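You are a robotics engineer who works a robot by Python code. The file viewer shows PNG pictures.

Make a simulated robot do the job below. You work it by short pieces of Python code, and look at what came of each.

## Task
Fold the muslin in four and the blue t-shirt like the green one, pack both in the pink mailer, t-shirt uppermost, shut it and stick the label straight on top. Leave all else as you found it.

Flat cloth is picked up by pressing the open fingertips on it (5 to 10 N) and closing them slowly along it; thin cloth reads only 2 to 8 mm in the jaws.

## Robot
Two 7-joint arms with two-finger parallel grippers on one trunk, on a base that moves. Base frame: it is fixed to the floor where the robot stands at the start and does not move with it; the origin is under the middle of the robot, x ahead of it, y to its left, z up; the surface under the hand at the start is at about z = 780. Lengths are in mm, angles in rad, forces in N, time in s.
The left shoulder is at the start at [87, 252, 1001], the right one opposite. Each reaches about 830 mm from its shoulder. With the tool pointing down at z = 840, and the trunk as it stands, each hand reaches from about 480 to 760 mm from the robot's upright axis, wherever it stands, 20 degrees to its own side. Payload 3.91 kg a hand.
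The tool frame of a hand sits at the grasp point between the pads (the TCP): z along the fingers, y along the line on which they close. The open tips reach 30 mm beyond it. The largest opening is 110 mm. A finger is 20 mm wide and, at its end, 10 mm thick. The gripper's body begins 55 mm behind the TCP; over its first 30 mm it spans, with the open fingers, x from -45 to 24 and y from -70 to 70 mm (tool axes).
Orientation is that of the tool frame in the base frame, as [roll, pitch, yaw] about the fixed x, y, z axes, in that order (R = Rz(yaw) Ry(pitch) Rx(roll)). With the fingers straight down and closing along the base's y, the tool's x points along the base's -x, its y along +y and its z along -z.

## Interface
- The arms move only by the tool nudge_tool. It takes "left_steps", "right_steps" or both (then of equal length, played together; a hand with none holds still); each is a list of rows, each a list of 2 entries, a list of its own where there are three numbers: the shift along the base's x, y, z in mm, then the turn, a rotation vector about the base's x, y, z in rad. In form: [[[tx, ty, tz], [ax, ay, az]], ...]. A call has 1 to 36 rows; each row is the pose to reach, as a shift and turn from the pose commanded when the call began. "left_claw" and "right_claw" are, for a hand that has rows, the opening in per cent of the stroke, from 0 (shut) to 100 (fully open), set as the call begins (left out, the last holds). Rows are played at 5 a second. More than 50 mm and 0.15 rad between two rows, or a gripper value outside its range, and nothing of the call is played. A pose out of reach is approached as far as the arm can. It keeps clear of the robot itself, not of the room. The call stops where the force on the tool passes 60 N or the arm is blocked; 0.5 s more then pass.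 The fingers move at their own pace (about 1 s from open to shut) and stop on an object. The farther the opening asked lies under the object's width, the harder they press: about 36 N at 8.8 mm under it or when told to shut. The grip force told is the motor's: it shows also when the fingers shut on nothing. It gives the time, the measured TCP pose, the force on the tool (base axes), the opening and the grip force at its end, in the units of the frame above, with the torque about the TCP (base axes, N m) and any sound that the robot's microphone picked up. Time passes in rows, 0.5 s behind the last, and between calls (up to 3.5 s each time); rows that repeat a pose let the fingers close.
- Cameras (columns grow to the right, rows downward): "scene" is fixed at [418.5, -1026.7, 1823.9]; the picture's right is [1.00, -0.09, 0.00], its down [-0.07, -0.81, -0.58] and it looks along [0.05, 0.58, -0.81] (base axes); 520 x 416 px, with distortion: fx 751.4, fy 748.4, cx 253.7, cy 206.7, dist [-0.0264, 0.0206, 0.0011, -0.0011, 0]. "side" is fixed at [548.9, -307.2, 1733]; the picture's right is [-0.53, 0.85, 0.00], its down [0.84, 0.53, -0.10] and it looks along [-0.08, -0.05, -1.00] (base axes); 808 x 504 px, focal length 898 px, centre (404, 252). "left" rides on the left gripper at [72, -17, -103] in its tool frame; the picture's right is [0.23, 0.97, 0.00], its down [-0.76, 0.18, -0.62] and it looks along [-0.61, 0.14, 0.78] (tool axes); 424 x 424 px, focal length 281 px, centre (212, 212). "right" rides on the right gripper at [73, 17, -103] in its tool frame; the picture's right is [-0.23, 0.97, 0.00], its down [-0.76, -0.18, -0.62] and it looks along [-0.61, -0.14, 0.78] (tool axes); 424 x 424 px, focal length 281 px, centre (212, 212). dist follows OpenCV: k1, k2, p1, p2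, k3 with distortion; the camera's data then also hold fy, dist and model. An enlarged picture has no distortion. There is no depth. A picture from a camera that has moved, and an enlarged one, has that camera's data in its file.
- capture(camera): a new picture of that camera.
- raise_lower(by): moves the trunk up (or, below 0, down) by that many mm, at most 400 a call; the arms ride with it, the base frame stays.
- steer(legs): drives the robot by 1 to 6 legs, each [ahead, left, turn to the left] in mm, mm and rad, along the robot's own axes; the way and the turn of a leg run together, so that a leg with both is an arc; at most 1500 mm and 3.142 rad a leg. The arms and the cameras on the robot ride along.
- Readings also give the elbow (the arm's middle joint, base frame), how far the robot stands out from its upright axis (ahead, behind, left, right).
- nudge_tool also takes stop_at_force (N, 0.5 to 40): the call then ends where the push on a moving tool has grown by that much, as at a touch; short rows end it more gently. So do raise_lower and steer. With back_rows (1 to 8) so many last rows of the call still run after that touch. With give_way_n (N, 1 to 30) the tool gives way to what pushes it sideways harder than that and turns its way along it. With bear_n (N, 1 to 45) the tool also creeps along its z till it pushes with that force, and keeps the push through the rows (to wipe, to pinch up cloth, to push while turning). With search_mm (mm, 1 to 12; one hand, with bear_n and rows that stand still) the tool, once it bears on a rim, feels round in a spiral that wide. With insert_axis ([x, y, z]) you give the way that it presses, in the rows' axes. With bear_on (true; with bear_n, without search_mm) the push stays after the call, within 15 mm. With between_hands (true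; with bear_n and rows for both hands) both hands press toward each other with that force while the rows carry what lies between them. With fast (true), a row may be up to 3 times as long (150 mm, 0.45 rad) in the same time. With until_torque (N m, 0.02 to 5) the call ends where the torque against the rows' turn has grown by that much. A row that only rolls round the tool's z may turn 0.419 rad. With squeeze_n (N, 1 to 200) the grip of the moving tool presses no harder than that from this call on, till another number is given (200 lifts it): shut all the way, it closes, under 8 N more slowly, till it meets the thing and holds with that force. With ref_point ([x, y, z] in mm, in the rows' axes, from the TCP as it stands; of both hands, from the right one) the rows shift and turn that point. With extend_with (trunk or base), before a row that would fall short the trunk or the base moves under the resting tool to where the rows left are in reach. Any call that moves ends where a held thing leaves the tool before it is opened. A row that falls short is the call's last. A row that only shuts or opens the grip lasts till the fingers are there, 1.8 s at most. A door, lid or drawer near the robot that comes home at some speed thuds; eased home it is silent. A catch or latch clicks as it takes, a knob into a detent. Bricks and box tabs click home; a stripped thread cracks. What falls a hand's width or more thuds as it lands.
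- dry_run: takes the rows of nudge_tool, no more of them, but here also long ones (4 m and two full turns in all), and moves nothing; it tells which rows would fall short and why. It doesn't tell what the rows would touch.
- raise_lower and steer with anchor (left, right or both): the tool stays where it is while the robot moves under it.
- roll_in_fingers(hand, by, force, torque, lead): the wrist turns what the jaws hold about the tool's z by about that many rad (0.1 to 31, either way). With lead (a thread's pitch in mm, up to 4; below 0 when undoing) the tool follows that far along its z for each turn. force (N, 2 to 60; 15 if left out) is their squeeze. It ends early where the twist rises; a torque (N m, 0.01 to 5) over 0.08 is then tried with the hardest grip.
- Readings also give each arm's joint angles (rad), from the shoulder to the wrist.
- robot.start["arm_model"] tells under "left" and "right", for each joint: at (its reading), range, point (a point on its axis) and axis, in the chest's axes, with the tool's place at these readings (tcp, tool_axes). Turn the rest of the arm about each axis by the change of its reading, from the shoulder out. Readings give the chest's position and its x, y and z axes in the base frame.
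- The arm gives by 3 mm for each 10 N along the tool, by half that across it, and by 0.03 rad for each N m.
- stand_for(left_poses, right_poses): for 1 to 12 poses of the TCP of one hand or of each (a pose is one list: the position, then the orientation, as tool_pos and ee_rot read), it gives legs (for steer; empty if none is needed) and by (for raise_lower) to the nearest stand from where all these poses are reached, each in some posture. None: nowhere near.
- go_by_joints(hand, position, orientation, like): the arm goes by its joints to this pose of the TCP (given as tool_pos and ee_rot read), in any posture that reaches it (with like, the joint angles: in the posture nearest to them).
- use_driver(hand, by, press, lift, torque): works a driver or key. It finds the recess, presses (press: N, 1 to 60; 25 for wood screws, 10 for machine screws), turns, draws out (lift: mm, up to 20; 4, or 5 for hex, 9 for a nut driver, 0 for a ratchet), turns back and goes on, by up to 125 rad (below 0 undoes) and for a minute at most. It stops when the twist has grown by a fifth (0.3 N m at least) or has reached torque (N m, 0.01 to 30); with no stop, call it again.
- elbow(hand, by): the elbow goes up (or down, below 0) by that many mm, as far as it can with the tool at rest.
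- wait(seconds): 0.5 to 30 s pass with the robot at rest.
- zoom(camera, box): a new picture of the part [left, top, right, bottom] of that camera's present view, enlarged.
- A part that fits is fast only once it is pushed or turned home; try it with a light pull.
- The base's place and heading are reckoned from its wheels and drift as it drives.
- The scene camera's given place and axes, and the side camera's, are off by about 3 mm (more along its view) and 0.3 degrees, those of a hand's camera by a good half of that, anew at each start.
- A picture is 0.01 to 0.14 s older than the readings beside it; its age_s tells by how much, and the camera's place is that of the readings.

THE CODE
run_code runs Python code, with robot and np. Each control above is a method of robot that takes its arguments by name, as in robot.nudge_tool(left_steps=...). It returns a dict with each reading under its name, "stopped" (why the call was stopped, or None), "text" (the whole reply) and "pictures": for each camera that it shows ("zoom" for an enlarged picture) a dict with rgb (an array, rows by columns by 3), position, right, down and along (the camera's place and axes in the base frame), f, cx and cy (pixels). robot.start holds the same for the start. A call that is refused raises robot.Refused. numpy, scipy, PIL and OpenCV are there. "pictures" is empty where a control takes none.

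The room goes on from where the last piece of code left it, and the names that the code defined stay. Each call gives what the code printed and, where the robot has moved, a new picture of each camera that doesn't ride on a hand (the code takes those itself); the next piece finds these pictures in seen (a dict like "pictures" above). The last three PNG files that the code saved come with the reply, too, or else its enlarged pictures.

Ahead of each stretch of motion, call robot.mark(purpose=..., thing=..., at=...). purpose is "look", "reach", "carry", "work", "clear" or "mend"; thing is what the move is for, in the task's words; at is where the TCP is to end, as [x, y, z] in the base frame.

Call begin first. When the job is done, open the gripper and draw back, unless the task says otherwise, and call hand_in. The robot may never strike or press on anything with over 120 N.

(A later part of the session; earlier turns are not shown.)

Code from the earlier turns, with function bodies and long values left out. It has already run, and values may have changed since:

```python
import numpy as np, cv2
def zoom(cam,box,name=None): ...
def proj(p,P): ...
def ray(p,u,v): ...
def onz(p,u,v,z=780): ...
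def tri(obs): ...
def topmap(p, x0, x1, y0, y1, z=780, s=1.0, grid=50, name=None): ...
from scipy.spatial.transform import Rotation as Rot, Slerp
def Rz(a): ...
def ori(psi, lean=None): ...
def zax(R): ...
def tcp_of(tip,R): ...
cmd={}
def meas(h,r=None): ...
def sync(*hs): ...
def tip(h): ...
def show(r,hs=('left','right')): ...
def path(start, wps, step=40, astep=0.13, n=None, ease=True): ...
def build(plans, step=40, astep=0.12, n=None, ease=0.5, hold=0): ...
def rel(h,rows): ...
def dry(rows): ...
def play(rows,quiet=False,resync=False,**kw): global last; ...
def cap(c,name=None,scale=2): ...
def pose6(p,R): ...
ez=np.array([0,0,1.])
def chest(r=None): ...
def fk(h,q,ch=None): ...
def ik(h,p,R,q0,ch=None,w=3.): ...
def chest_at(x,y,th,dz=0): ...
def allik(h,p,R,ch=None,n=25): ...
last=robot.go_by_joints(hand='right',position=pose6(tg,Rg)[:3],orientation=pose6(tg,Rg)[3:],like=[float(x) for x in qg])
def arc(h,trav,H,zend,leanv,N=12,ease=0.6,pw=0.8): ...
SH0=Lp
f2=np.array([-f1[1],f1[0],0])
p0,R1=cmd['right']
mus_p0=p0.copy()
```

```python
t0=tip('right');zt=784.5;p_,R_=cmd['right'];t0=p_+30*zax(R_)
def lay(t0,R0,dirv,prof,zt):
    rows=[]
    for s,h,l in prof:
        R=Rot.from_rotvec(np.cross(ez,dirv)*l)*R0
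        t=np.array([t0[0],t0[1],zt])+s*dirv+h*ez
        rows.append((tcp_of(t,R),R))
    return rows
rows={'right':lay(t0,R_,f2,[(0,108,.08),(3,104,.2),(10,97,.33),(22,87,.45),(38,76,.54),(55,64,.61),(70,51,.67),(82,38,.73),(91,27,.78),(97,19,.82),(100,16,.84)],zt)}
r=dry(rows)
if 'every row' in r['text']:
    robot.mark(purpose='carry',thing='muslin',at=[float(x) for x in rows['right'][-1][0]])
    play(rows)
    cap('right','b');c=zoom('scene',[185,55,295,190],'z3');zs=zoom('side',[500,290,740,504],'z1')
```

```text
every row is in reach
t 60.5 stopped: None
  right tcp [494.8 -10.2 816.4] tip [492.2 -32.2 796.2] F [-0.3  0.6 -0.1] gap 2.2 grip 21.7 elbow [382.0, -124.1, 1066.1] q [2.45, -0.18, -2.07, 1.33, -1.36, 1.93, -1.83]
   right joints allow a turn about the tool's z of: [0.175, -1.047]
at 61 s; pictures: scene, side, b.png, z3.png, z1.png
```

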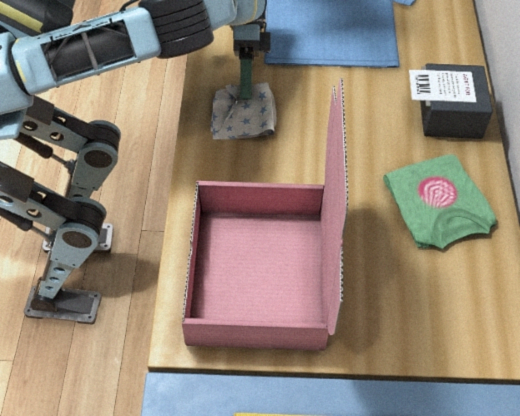

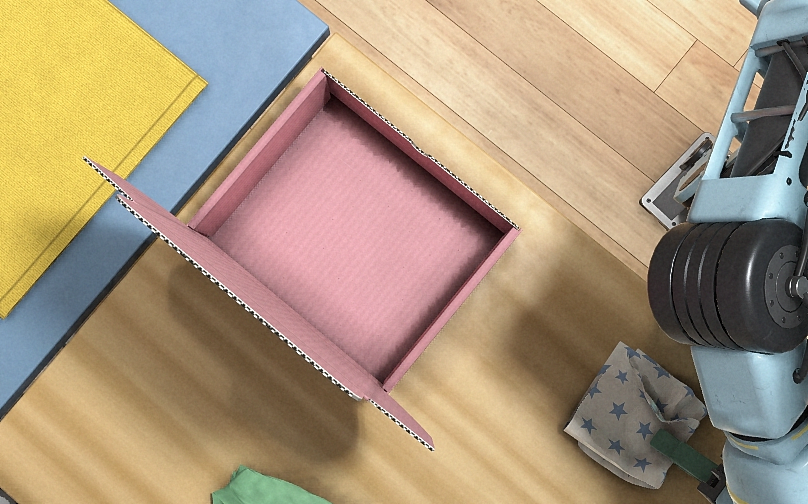

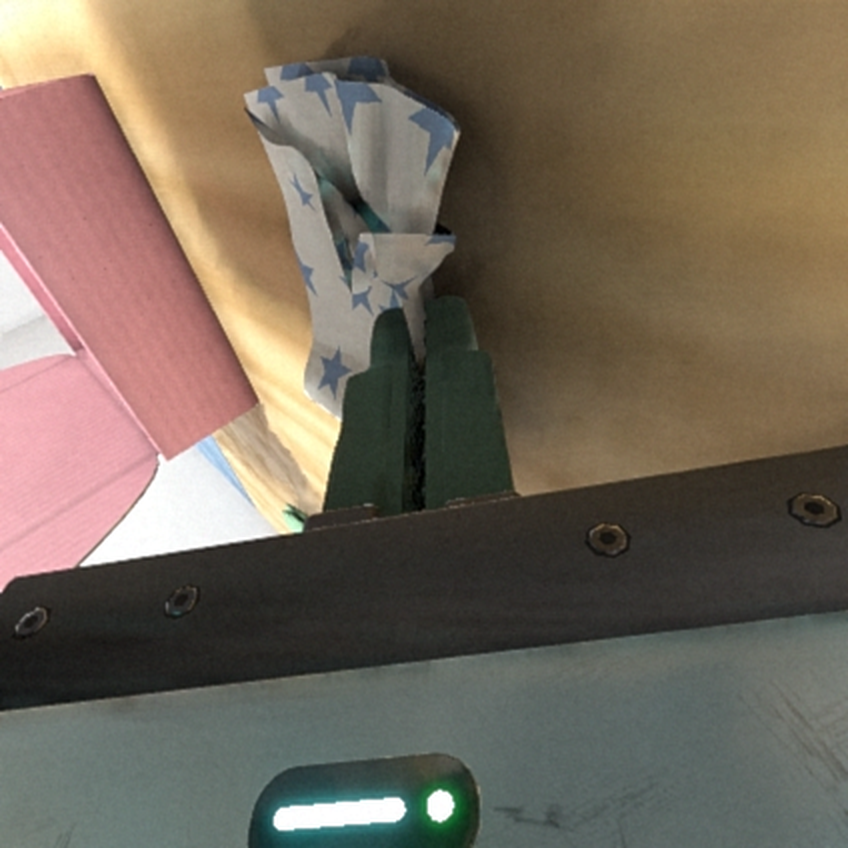

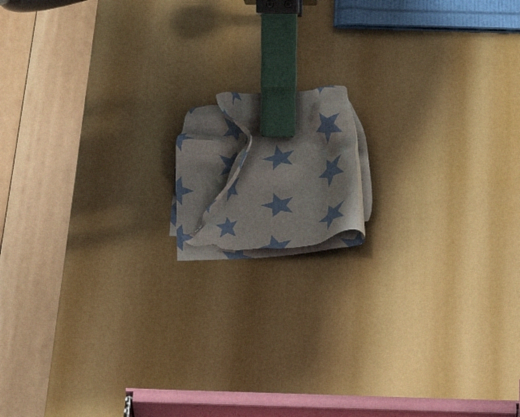

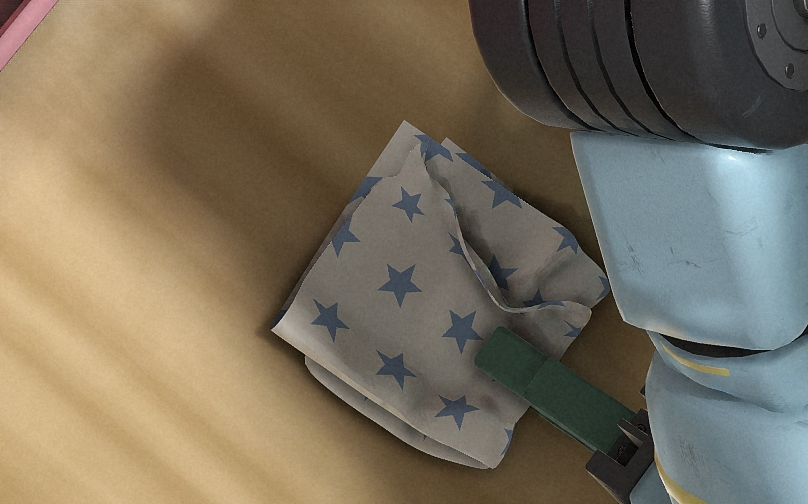

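```python
p,R=cmd['right'];z_=zax(R)
Rup=ori(-0.105-0.35,f2*0.3)
wp=[(p-45*z_+3*ez,R),(p-50*z_+45*ez,Rot.from_rotvec(np.cross(ez,f2)*-0.3)*R),(np.array([500,0,935.]),Rup)]
rows=build({'right':wp},step=30)
rows['right']=[(p+1.5*ez,R)]+rows['right']
r=dry(rows)
if 'every row' in r['text']:
    robot.mark(purpose='clear',thing='muslin',at=[500,0,935])
    play(rows,right_claw=14)
    c=zoom('scene',[185,55,295,190],'z3');zs=zoom('side',[500,290,740,504],'z1');cap('right','b')
```

```text
right hand would fall short: row 3, 4, 5, 6, 7, 8, 9, 10 (row 3: the arm would meet the robot's body; short by 20.0 mm and 0.0 rad; another posture of the arm reaches the last pose; with extend_with the robot looks for a place from which the rows are in reach)
at 63 s; pictures: scene, side
```

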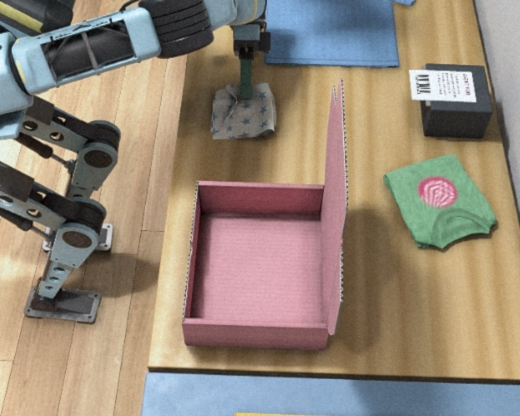

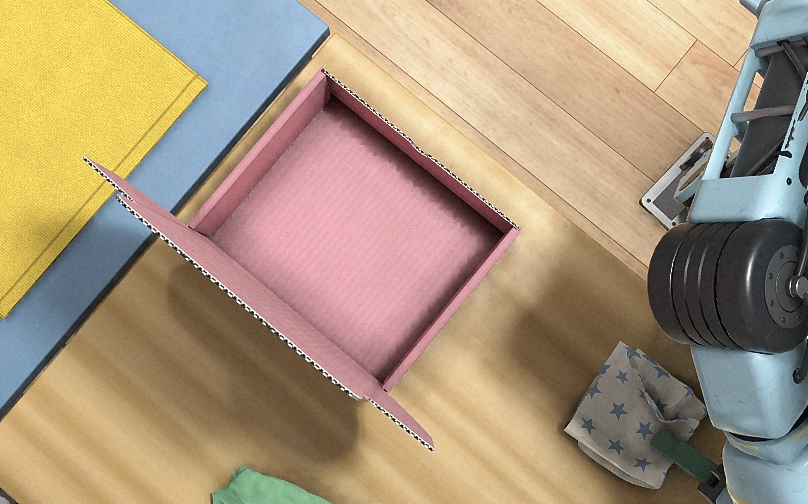

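```python
p,R=cmd['right'];t1=p+30*zax(R)
rows={'right':lay(t1,R_,f2,[(0,1.5,.84),(7,3,.79),(16,7,.72),(26,14,.64),(35,26,.55),(42,46,.45),(46,72,.34),(48,98,.23),(48,118,.14),(48,128,.08)],t1[2])}
r=dry(rows)
if 'every row' in r['text']:
    robot.mark(purpose='clear',thing='muslin',at=[float(x) for x in rows['right'][-1][0]])
    play(rows,right_claw=14)
    c=zoom('scene',[185,55,295,190],'z3');zs=zoom('side',[500,290,740,504],'z1');cap('right','b')
```

```text
every row is in reach
t 65.2 stopped: None
  right tcp [497.8  18.3 954.8] tip [497.5  16.1 924.9] F [-0.3  0.1  0.2] gap 15.4 grip 0.0 elbow [352.0, -238.9, 1135.9] q [2.62, 0.19, -1.69, 1.53, -1.17, 1.63, -1.88]
   right joints allow a turn about the tool's z of: [5.061, -1.222]
at 65 s; pictures: scene, side, z3.png, z1.png, b.png
```

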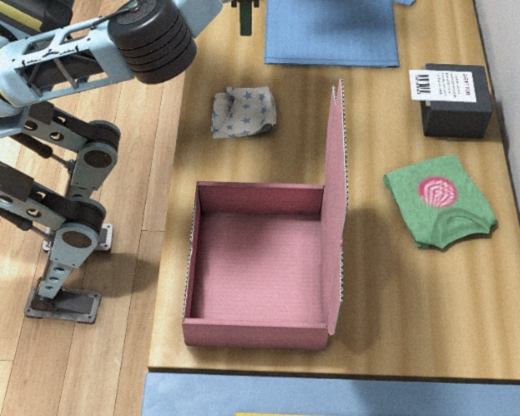

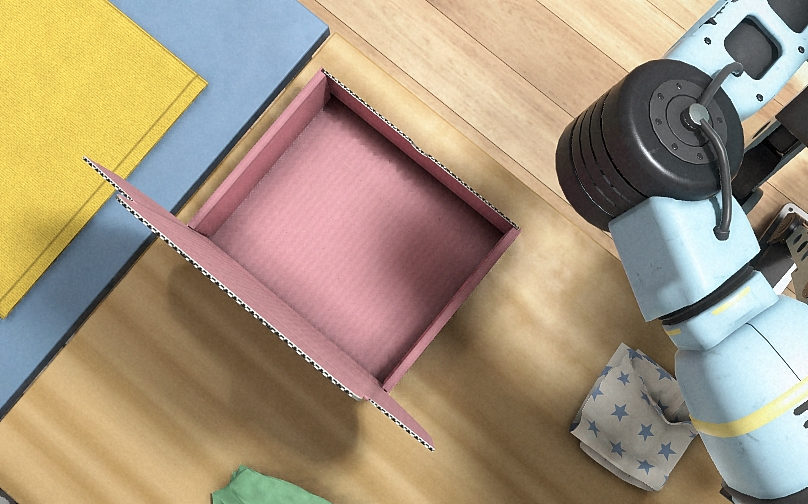

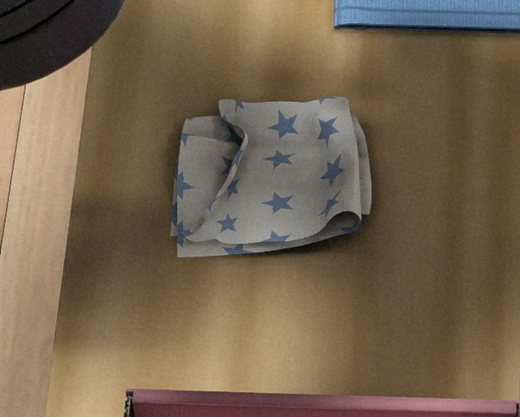

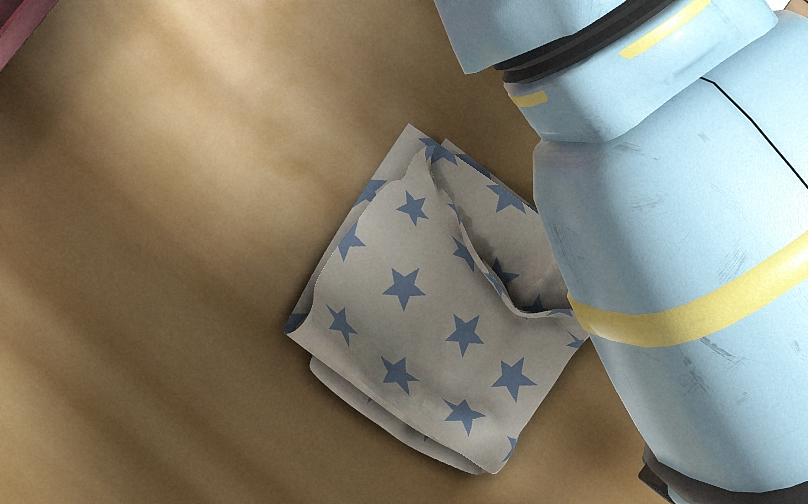

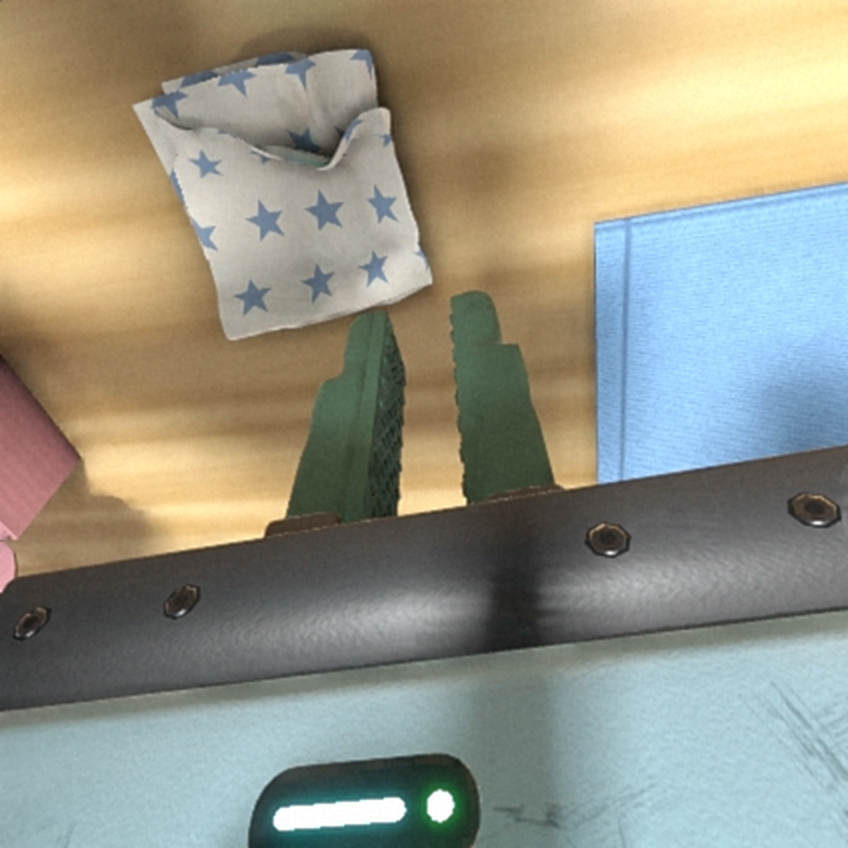

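```python
zg=zoom('scene',[375,145,505,258])
topmap(zg,690,920,-430,-170,z=792,s=3.5,grid=20,name='a')
zm=zoom('scene',[200,70,290,150]);topmap(zm,400,580,-160,20,z=795,s=4,grid=20,name='b')
for nm,(u,v) in dict(hemN=(689,33),pitN=(541,359),slN1=(593,358),slN2=(607,455),neckN=(387,462),neckF=(280,420),pitF=(200,243),slF1=(152,201),slF2=(106,268),shN=(460,461)).items(): print(nm,onz(SH0,u/2,v/2,778))
Rp=cap('right');print('hemN right cam',onz(Rp,594/2,223/2,784), 'scene', onz(seen['scene'],265,64,780),onz(seen['scene'],399,66.5,780))
```

```text
hemN [543.  74. 778.]
pitN [565.8 275.6 778. ]
slN1 [530.8 265.  778. ]
slN2 [494.  344.3 778. ]
neckN [669.2 412.1 778. ]
neckF [771.6 396.9 778. ]
pitF [834.1 248.5 778. ]
slF1 [869.9 225.  778. ]
slF2 [921.1 288.5 778. ]
shN [605.9 389.1 778. ]
hemN right cam [539.3  77.9 784. ] scene [541.   66.4 780. ] [805.   35.7 780. ]
at 65 s; pictures: a.png, b.png
```

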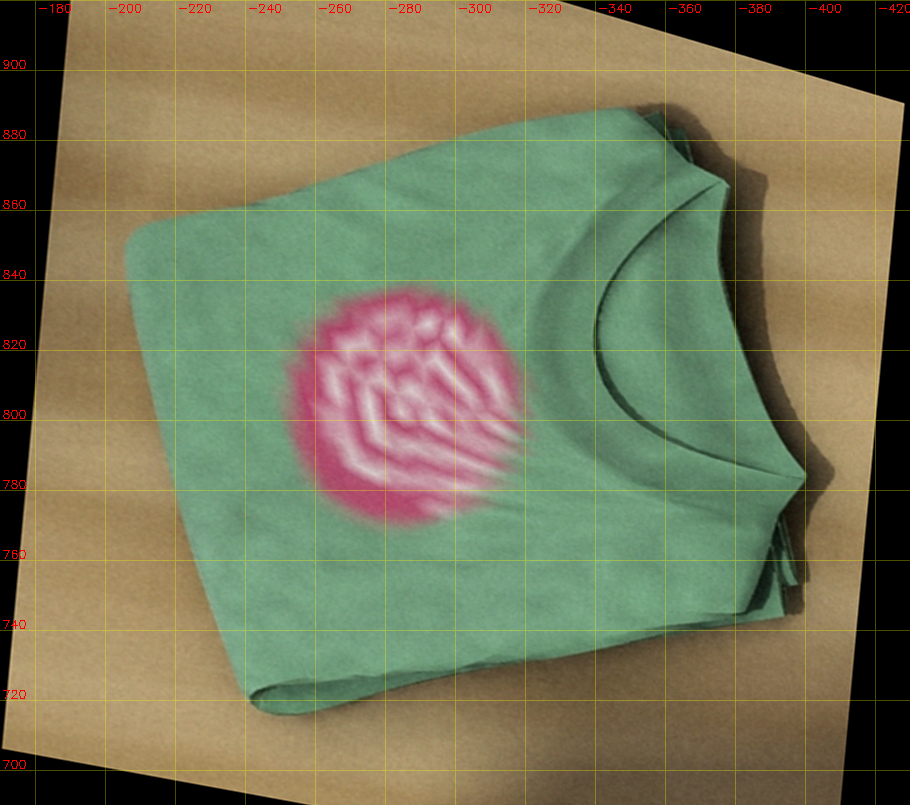

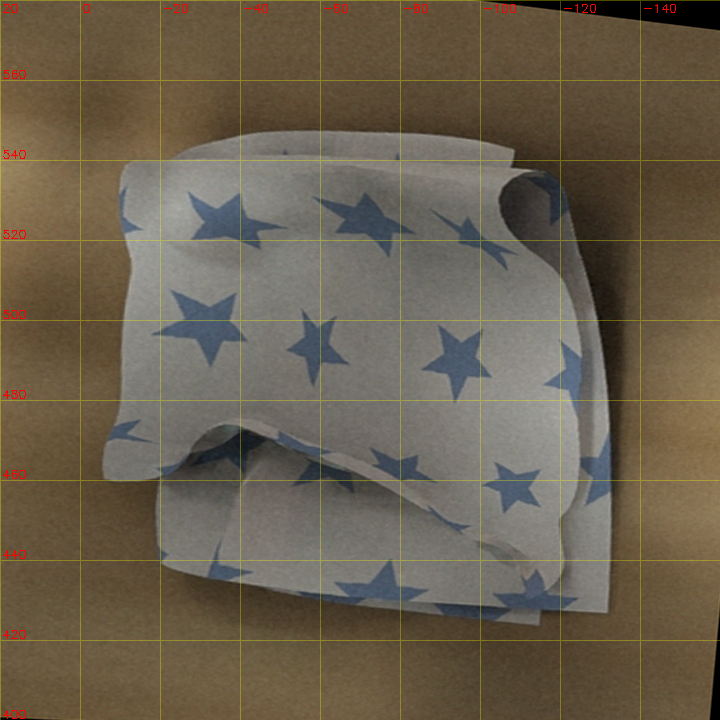

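```python
sa=-0.115
V=np.array([np.cos(sa),np.sin(sa),0]);U=np.array([-V[1],V[0],0]);HC=np.array([675,58,0.])
def sp(u,v,z=0): return HC+u*U+v*V+z*ez
PSI={'left':sa+np.pi/2,'right':sa-np.pi/2}
Q={'left':np.array([2.34,.15,-1.64,1.3,-1.28,1.4,-.5]),'right':np.array([2.3,.5,-1.7,1.6,-1.5,1.5,-.5])}
def test(base,seq,dz=0):
    ch=chest_at(*base,dz)
    for h in ('left','right'):
        q=Q[h];s=''
        for nm,d in seq:
            if h not in d: continue
            t,R=d[h];q,e,pts=ik(h,tcp_of(t,R),R,Q[h],ch,w=2)
            s+=f" {nm}: e{e:.0f} q4={q[3]:.2f} q6={q[5]:.2f} q2={q[1]:.2f} |"
        print(h,s)
def both(v,z,lean=0,uR=40,uL=290):
    return {'left':(sp(uL,v,780+z),ori(PSI['left'],V*lean)),'right':(sp(uR,v,780+z),ori(PSI['right'],V*lean))}
seq=[('p1',both(-73,0)),('top',both(-20,135,-.2)),('rel1',both(-140,14,-.7)),('p2',both(-25,0)),('top2',both(-165,125,0.1)),('rel2',both(-55,14,.65))]
for b in ((40,240,sa),(80,235,sa),(110,235,sa)):
    print(b);test(b,seq)
```

```text
(40, 240, -0.115)
left  p1: e0 q4=1.57 q6=1.43 q2=0.59 | top: e0 q4=1.44 q6=1.52 q2=0.55 | rel1: e0 q4=2.38 q6=1.45 q2=0.86 | p2: e0 q4=1.31 q6=1.45 q2=0.49 | top2: e0 q4=1.80 q6=1.69 q2=0.70 | rel2: e5 q4=0.33 q6=2.01 q2=-0.02 |
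right  p1: e0 q4=1.42 q6=1.49 q2=0.32 | top: e0 q4=1.28 q6=1.57 q2=0.27 | rel1: e0 q4=2.22 q6=1.60 q2=0.46 | p2: e0 q4=1.15 q6=1.50 q2=0.22 | top2: e0 q4=1.66 q6=1.68 q2=0.40 | rel2: e23 q4=0.22 q6=2.01 q2=-0.22 |
(80, 235, -0.115)
left  p1: e0 q4=1.75 q6=1.43 q2=0.66 | top: e0 q4=1.63 q6=1.54 q2=0.63 | rel1: e1 q4=2.51 q6=1.54 q2=0.88 | p2: e0 q4=1.53 q6=1.43 q2=0.58 | top2: e0 q4=1.96 q6=1.67 q2=0.76 | rel2: e0 q4=0.86 q6=2.01 q2=0.29 |
right  p1: e0 q4=1.61 q6=1.48 q2=0.37 | top: e0 q4=1.48 q6=1.58 q2=0.34 | rel1: e0 q4=2.34 q6=1.70 q2=0.44 | p2: e0 q4=1.38 q6=1.49 q2=0.30 | top2: e0 q4=1.82 q6=1.65 q2=0.43 | rel2: e0 q4=0.58 q6=2.01 q2=-0.02 |
(110, 235, -0.115)
left  p1: e0 q4=1.88 q6=1.42 q2=0.70 | top: e0 q4=1.76 q6=1.55 q2=0.67 | rel1: e25 q4=2.51 q6=1.58 q2=0.82 | p2: e0 q4=1.67 q6=1.43 q2=0.62 | top2: e0 q4=2.07 q6=1.66 q2=0.78 | rel2: e0 q4=1.09 q6=1.95 q2=0.39 |
right  p1: e0 q4=1.74 q6=1.47 q2=0.42 | top: e0 q4=1.62 q6=1.58 q2=0.39 | rel1: e0 q4=2.42 q6=1.77 q2=0.42 | p2: e0 q4=1.53 q6=1.48 q2=0.36 | top2: e0 q4=1.93 q6=1.62 q2=0.46 | rel2: e0 q4=0.91 q6=1.97 q2=0.13 |
at 65 s; pictures: none, as the robot has not moved
```

```python
def drive_to(x,y,th,**kw):
    global last
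    x0,y0,t0=last['robot x, y, heading'];d=th-t0;tm=t0+d/2
    k=1 if abs(d)<1e-4 else (d/2)/np.sin(d/2)
    a=k*((x-x0)*np.cos(tm)+(y-y0)*np.sin(tm));l=k*(-(x-x0)*np.sin(tm)+(y-y0)*np.cos(tm))
    last=robot.steer(legs=[[float(a),float(l),float(d)]],**kw);sync();show(last);print(last['robot x, y, heading'])
robot.mark(purpose='reach',thing='blue t-shirt',at=[float(x) for x in sp(290,-73,810)])
drive_to(70,285,sa)
Lp=cap('left');Rp=cap('right')
topmap(Lp,400,980,-20,620,z=778,s=1.5,grid=50,name='c');topmap(Rp,400,800,-20,460,z=784,s=2,grid=50,name='b');
```

```text
t 67.7 stopped: None
  left tcp [ 673.5  350.5 1047.2] tip [ 680.6  350.  1018.1] F [0.1 0.1 0.2] gap 110.1 grip 0.0 elbow [476.0, 608.0, 1147.0] q [2.68, 0.45, -1.6, 1.42, -1.37, 1.69, -0.54]
  right tcp [566.8 213.8 954.6] tip [566.6 211.5 924.7] F [-0.2  0.   0.4] gap 15.4 grip 0.0 elbow [430.3, -47.9, 1136.2] q [2.62, 0.19, -1.69, 1.53, -1.17, 1.63, -1.88]
[72.9, 279.1, -0.116]
at 68 s; pictures: scene, side, c.png, b.png
```

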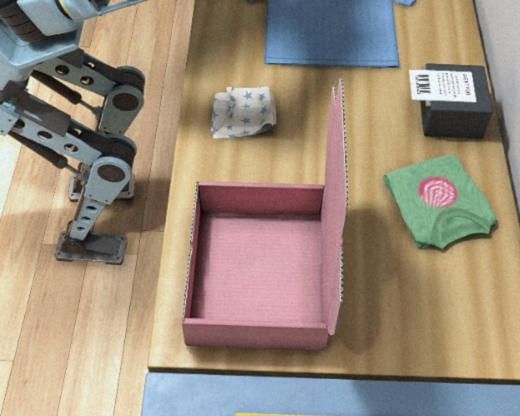

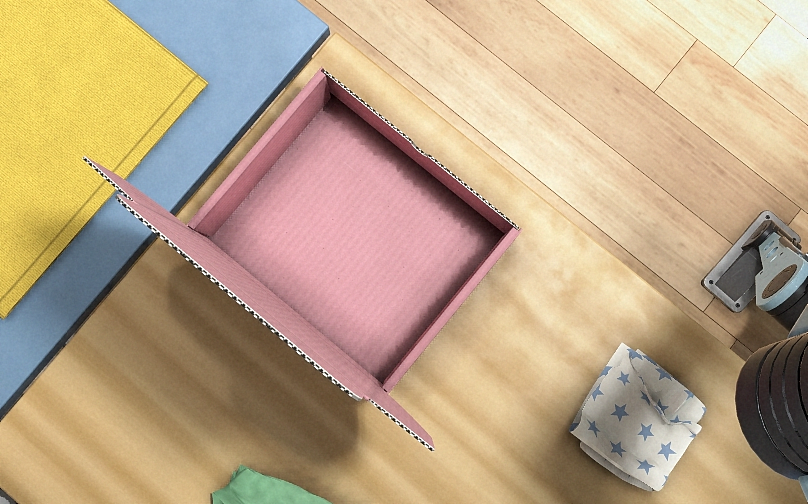

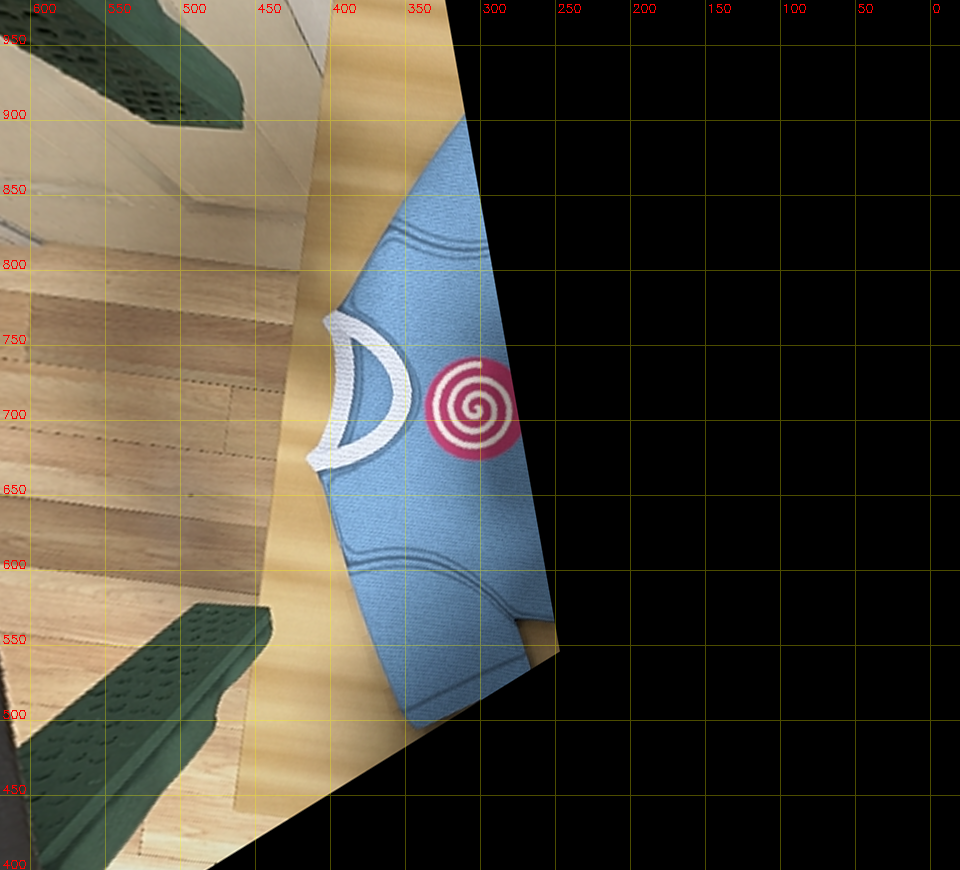

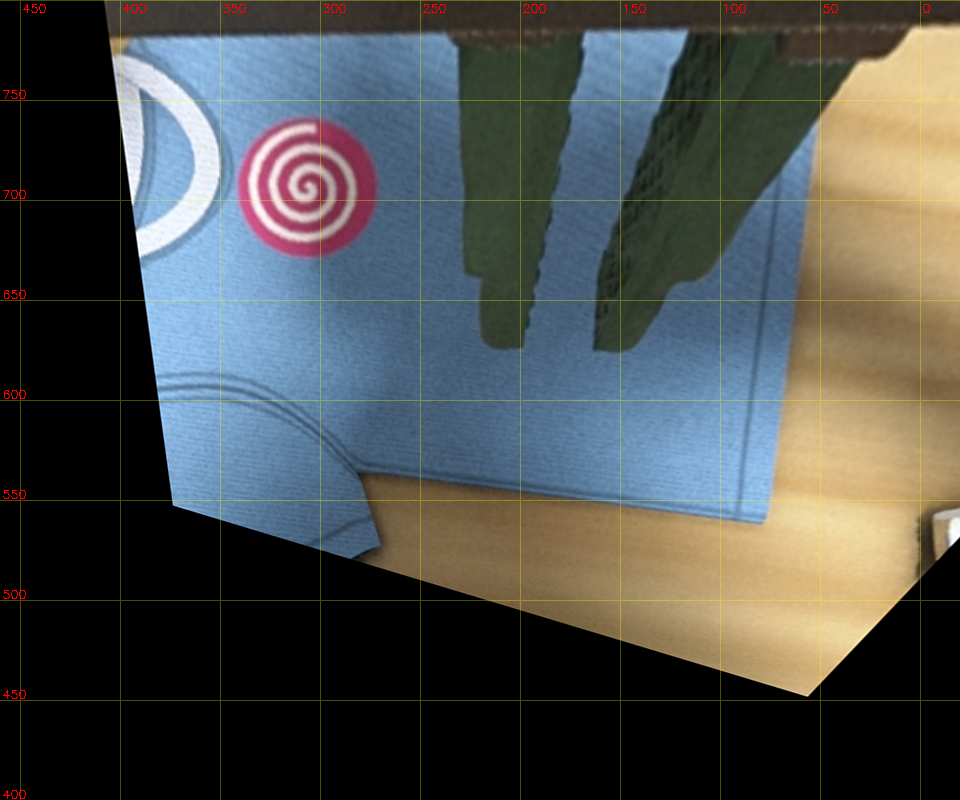

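```python
OFF={'left':np.array([0,0,777.]),'right':np.array([-3.5,4,785.])}
RS={h:ori(PSI[h]) for h in PSI}
UU={'left':288,'right':42}
g={h:tcp_of(sp(UU[h],-73)+OFF[h],RS[h]) for h in PSI}
robot.mark(purpose='reach',thing='blue t-shirt',at=[float(x) for x in g['left']])
rows=build({h:[(g[h]+32*ez,RS[h])] for h in PSI},astep=0.14,ease=0.3)
r=dry(rows)
if 'every row' in r['text']:
    play(rows,left_claw=56,right_claw=56)
    Lp=cap('left');Rp=cap('right')
    topmap(Lp,500,780,240,440,z=777,s=3,grid=20,name='c');topmap(Rp,480,740,20,220,z=785,s=3,grid=20,name='b');
    z=zoom('scene',[255,30,345,80],'z1')
print(g)
```

```text
every row is in reach
t 71.2 stopped: None
  left tcp [635.3 352.5 839.2] tip [635.3 352.6 809.2] F [0.4 0.1 0.2] gap 63.2 grip 0.1 elbow [501.0, 628.8, 1049.0] q [2.37, 0.52, -1.73, 1.65, -1.42, 1.49, -0.48]
  right tcp [603.7 112.4 846.9] tip [603.7 112.4 816.9] F [-0.3  0.   0.2] gap 61.6 grip 0.0 elbow [415.9, -121.9, 1105.2] q [2.57, 0.42, -1.98, 1.64, -1.24, 1.32, -0.46]
   left joints allow a turn about the tool's z of: [2.443, -3.491] | right joints allow a turn about the tool's z of: [3.665, -2.443]
{'left': array([635.5, 352.5, 807. ]), 'right': array([603.8, 112.1, 815. ])}
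at 71 s; pictures: scene, side, c.png, b.png, z1.png
```

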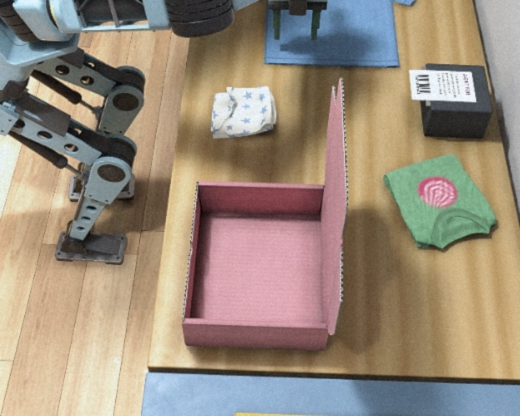

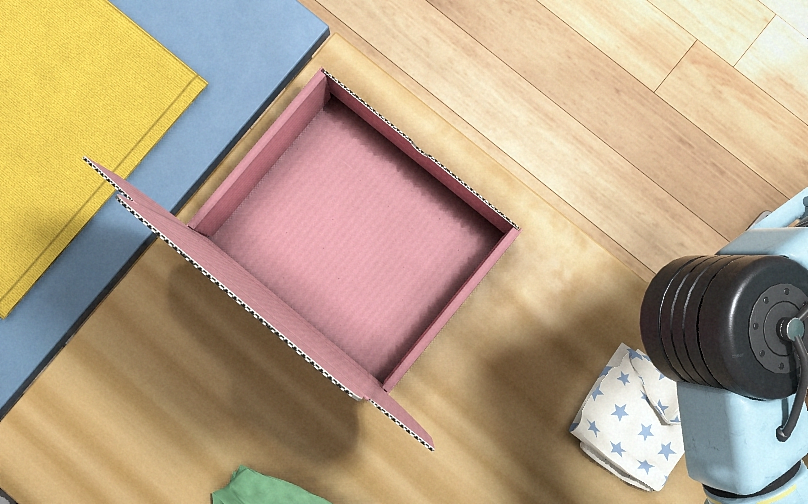

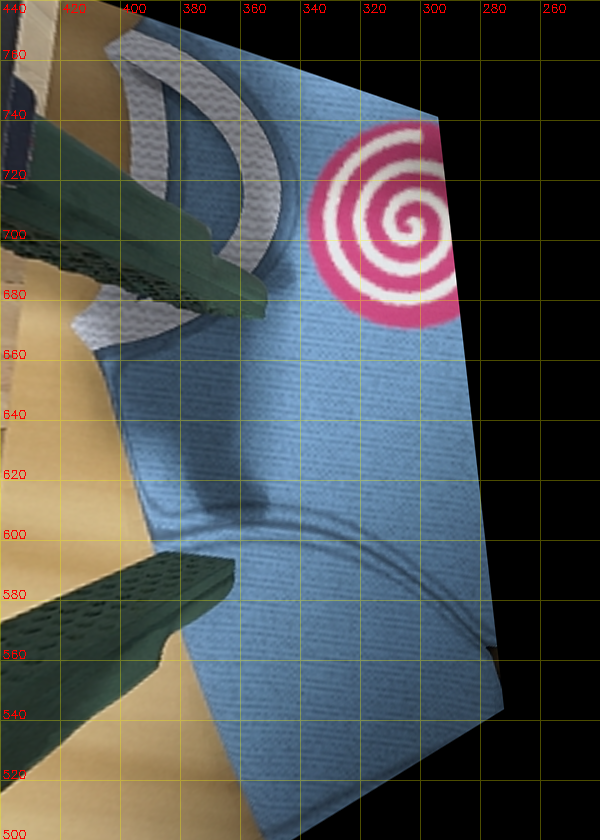

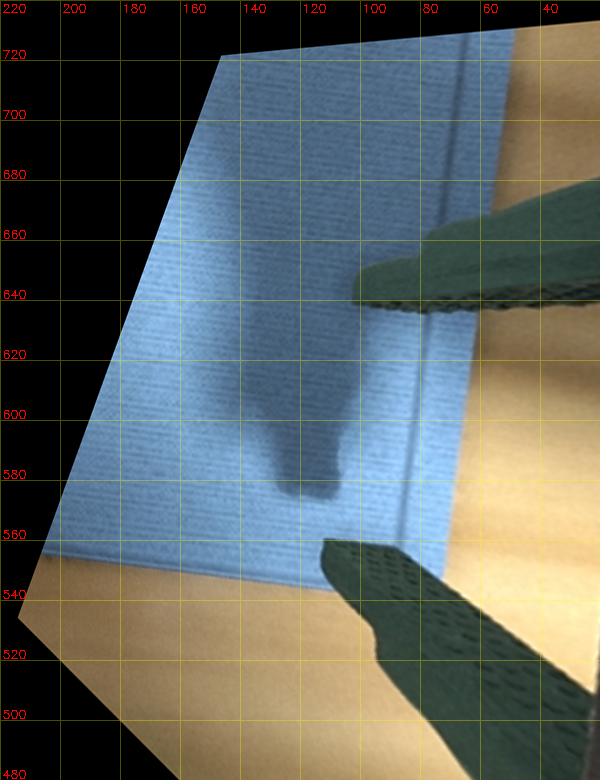

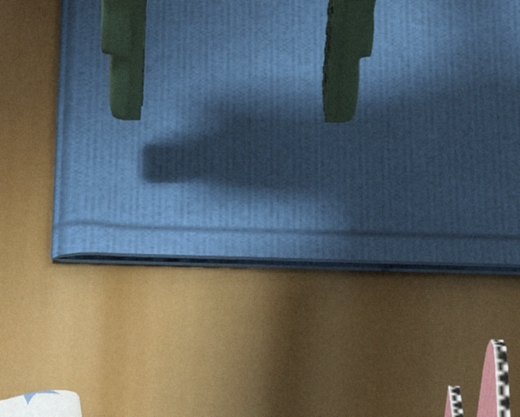

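```python
g={'left':np.array([635,349,807.]),'right':np.array([604,105,815.])}
rows=build({h:[(g[h]+7*ez,RS[h])] for h in PSI},step=12);play(rows,quiet=True)
play({h:[cmd[h]]*5 for h in PSI},bear_n=9,resync=True)
def bal(h):
    F=np.array(last[h+'_ft_force']);T=np.array(last[h+'_ft_torque']);p,R=meas(h)
    T=T-np.cross(0.03*zax(R),F);ya=R.as_matrix()[:,1]
    off=np.array([-T[1],T[0],0])/F[2]*1000
    print(h,'centre of press',off,'along closing',round(float(off@ya),1),'of',last[h+'_finger_gap']/2+5);return off
for h in PSI: bal(h)
```

```text
t 73.3 stopped: None
  left tcp [634.8 349.3 806.6] tip [634.8 349.4 776.6] F [ 0.4  0.8 10.1] gap 61.0 grip 0.0 elbow [503.9, 626.1, 1032.0] q [2.31, 0.52, -1.75, 1.64, -1.48, 1.45, -0.46]
  right tcp [603.8 105.2 815.1] tip [603.8 105.2 785.1] F [-0.1 -1.   9.2] gap 61.6 grip 0.0 elbow [418.9, -127.0, 1087.8] q [2.51, 0.43, -2.0, 1.64, -1.29, 1.27, -0.46]
   left joints allow a turn about the tool's z of: [2.443, -3.491] | right joints allow a turn about the tool's z of: [3.665, -2.443]
left centre of press [-16.    1.5   0. ] along closing 16.1 of 35.5
right centre of press [-7.3  2.2  0. ] along closing -7.5 of 35.8
at 73 s; pictures: scene, side
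```

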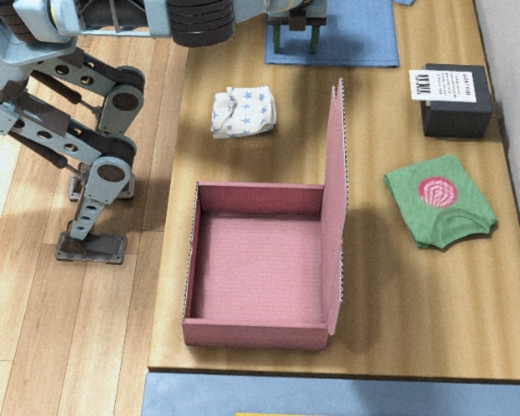

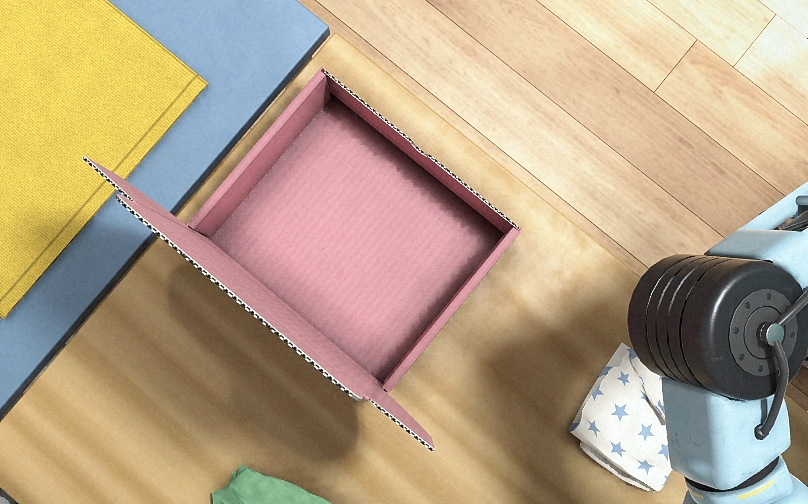

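```python
def leaned(h,vec):
    p,R=cmd[h];t=p+30*zax(R);R2=Rot.from_rotvec(np.cross(ez,vec))*R;return (tcp_of(t,R2),R2)
robot.mark(purpose='work',thing='blue t-shirt',at=[float(x) for x in cmd['left'][0]])
play({'left':[leaned('left',V*0.006)]*6,'right':[leaned('right',V*0.003)]*6},bear_n=9,left_claw=0,right_claw=0,squeeze_n=7,resync=True)
cap('left','c');cap('right','b');z=zoom('scene',[255,30,345,80],'z1')
```

```text
t 75.6 stopped: None
  left tcp [635.1 348.7 806.7] tip [635.  348.6 776.7] F [-0.9 -0.4  8.5] gap 30.7 grip 1.2 elbow [503.9, 626.1, 1031.1] q [2.31, 0.52, -1.75, 1.64, -1.47, 1.44, -0.46]
  right tcp [603.9 105.4 815.2] tip [603.9 105.5 785.2] F [-0.7  0.6  7.2] gap 33.3 grip 1.1 elbow [418.9, -127.1, 1087.0] q [2.51, 0.44, -2.0, 1.64, -1.29, 1.27, -0.46]
   left joints allow a turn about the tool's z of: [2.443, -3.491] | right joints allow a turn about the tool's z of: [3.665, -2.443]
at 76 s; pictures: scene, side, c.png, b.png, z1.png
```

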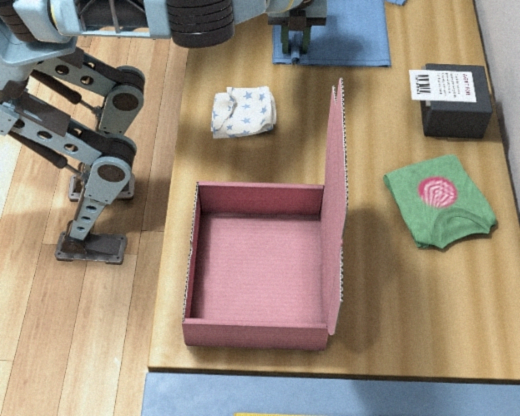

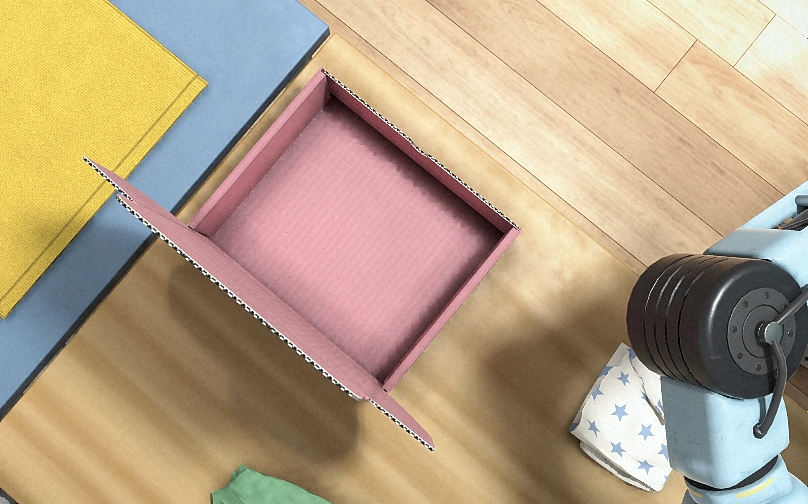

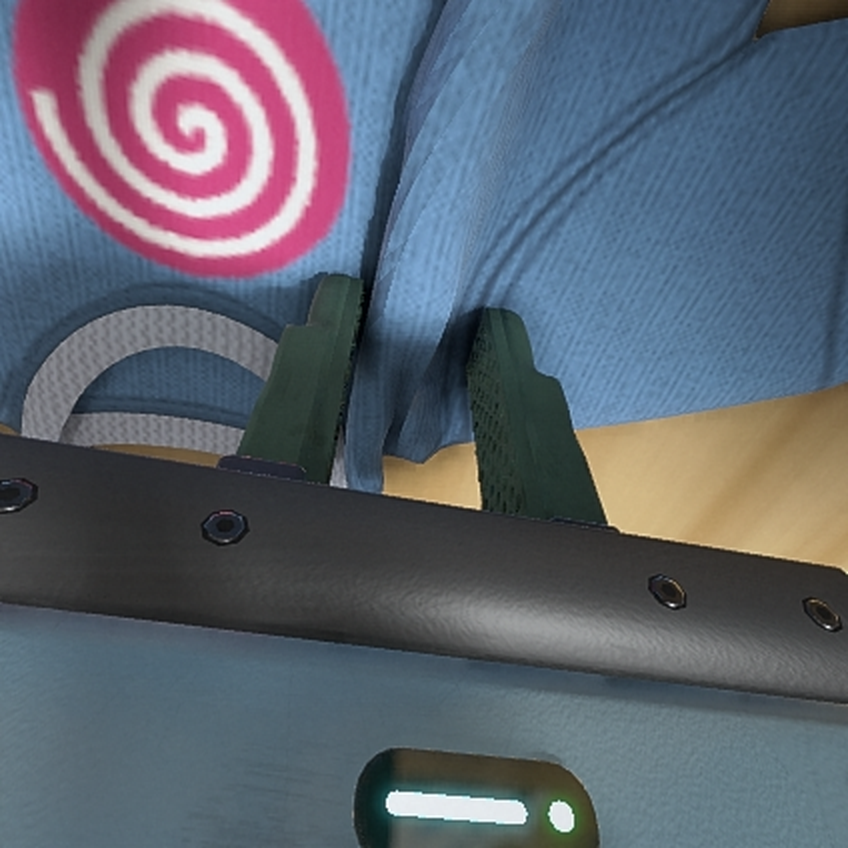

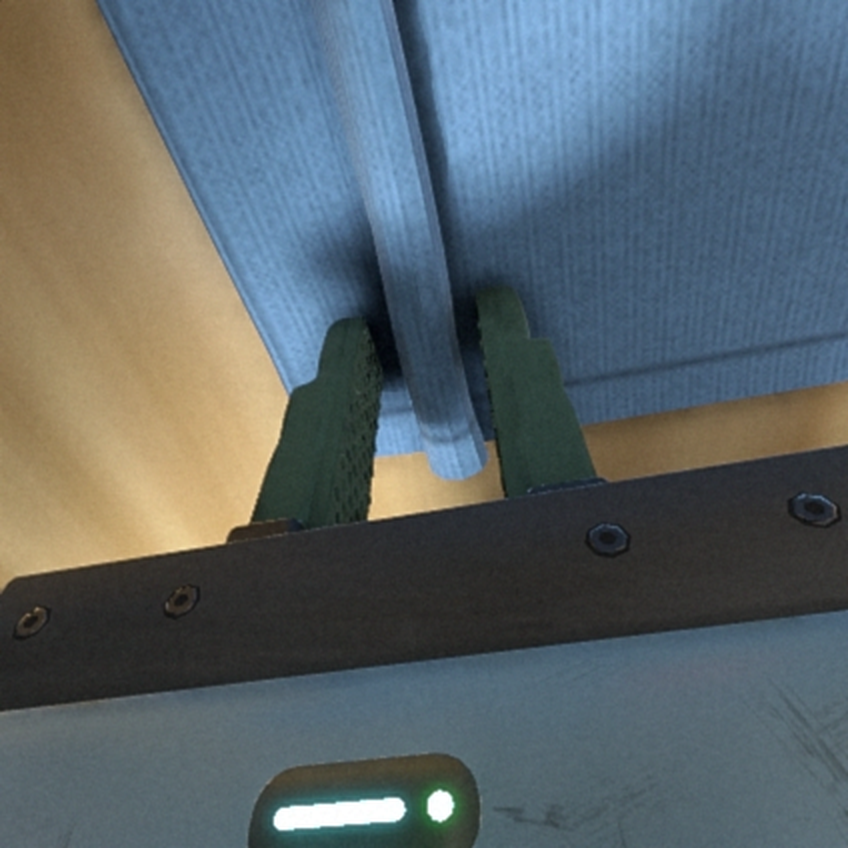

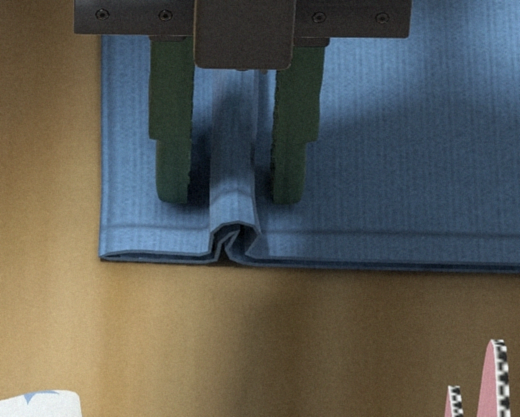

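```python
play({h:[cmd[h]]*8 for h in PSI},bear_n=8,resync=True)
cap('left','c');cap('right','b');z=zoom('scene',[255,30,345,80],'z1')
```

```text
t 78.2 stopped: None
  left tcp [635.  348.6 806.7] tip [634.9 348.5 776.7] F [0.2 0.9 9.7] gap 5.4 grip 8.3 elbow [503.9, 626.1, 1031.1] q [2.31, 0.52, -1.74, 1.64, -1.48, 1.44, -0.46]
  right tcp [603.8 105.5 815.3] tip [603.7 105.7 785.3] F [-0.8 -0.3  7.9] gap 5.1 grip 7.0 elbow [419.0, -127.9, 1086.9] q [2.51, 0.44, -2.0, 1.64, -1.29, 1.27, -0.46]
   left joints allow a turn about the tool's z of: [2.443, -3.491] | right joints allow a turn about the tool's z of: [3.665, -2.443]
at 78 s; pictures: scene, side, c.png, b.png, z1.png
```

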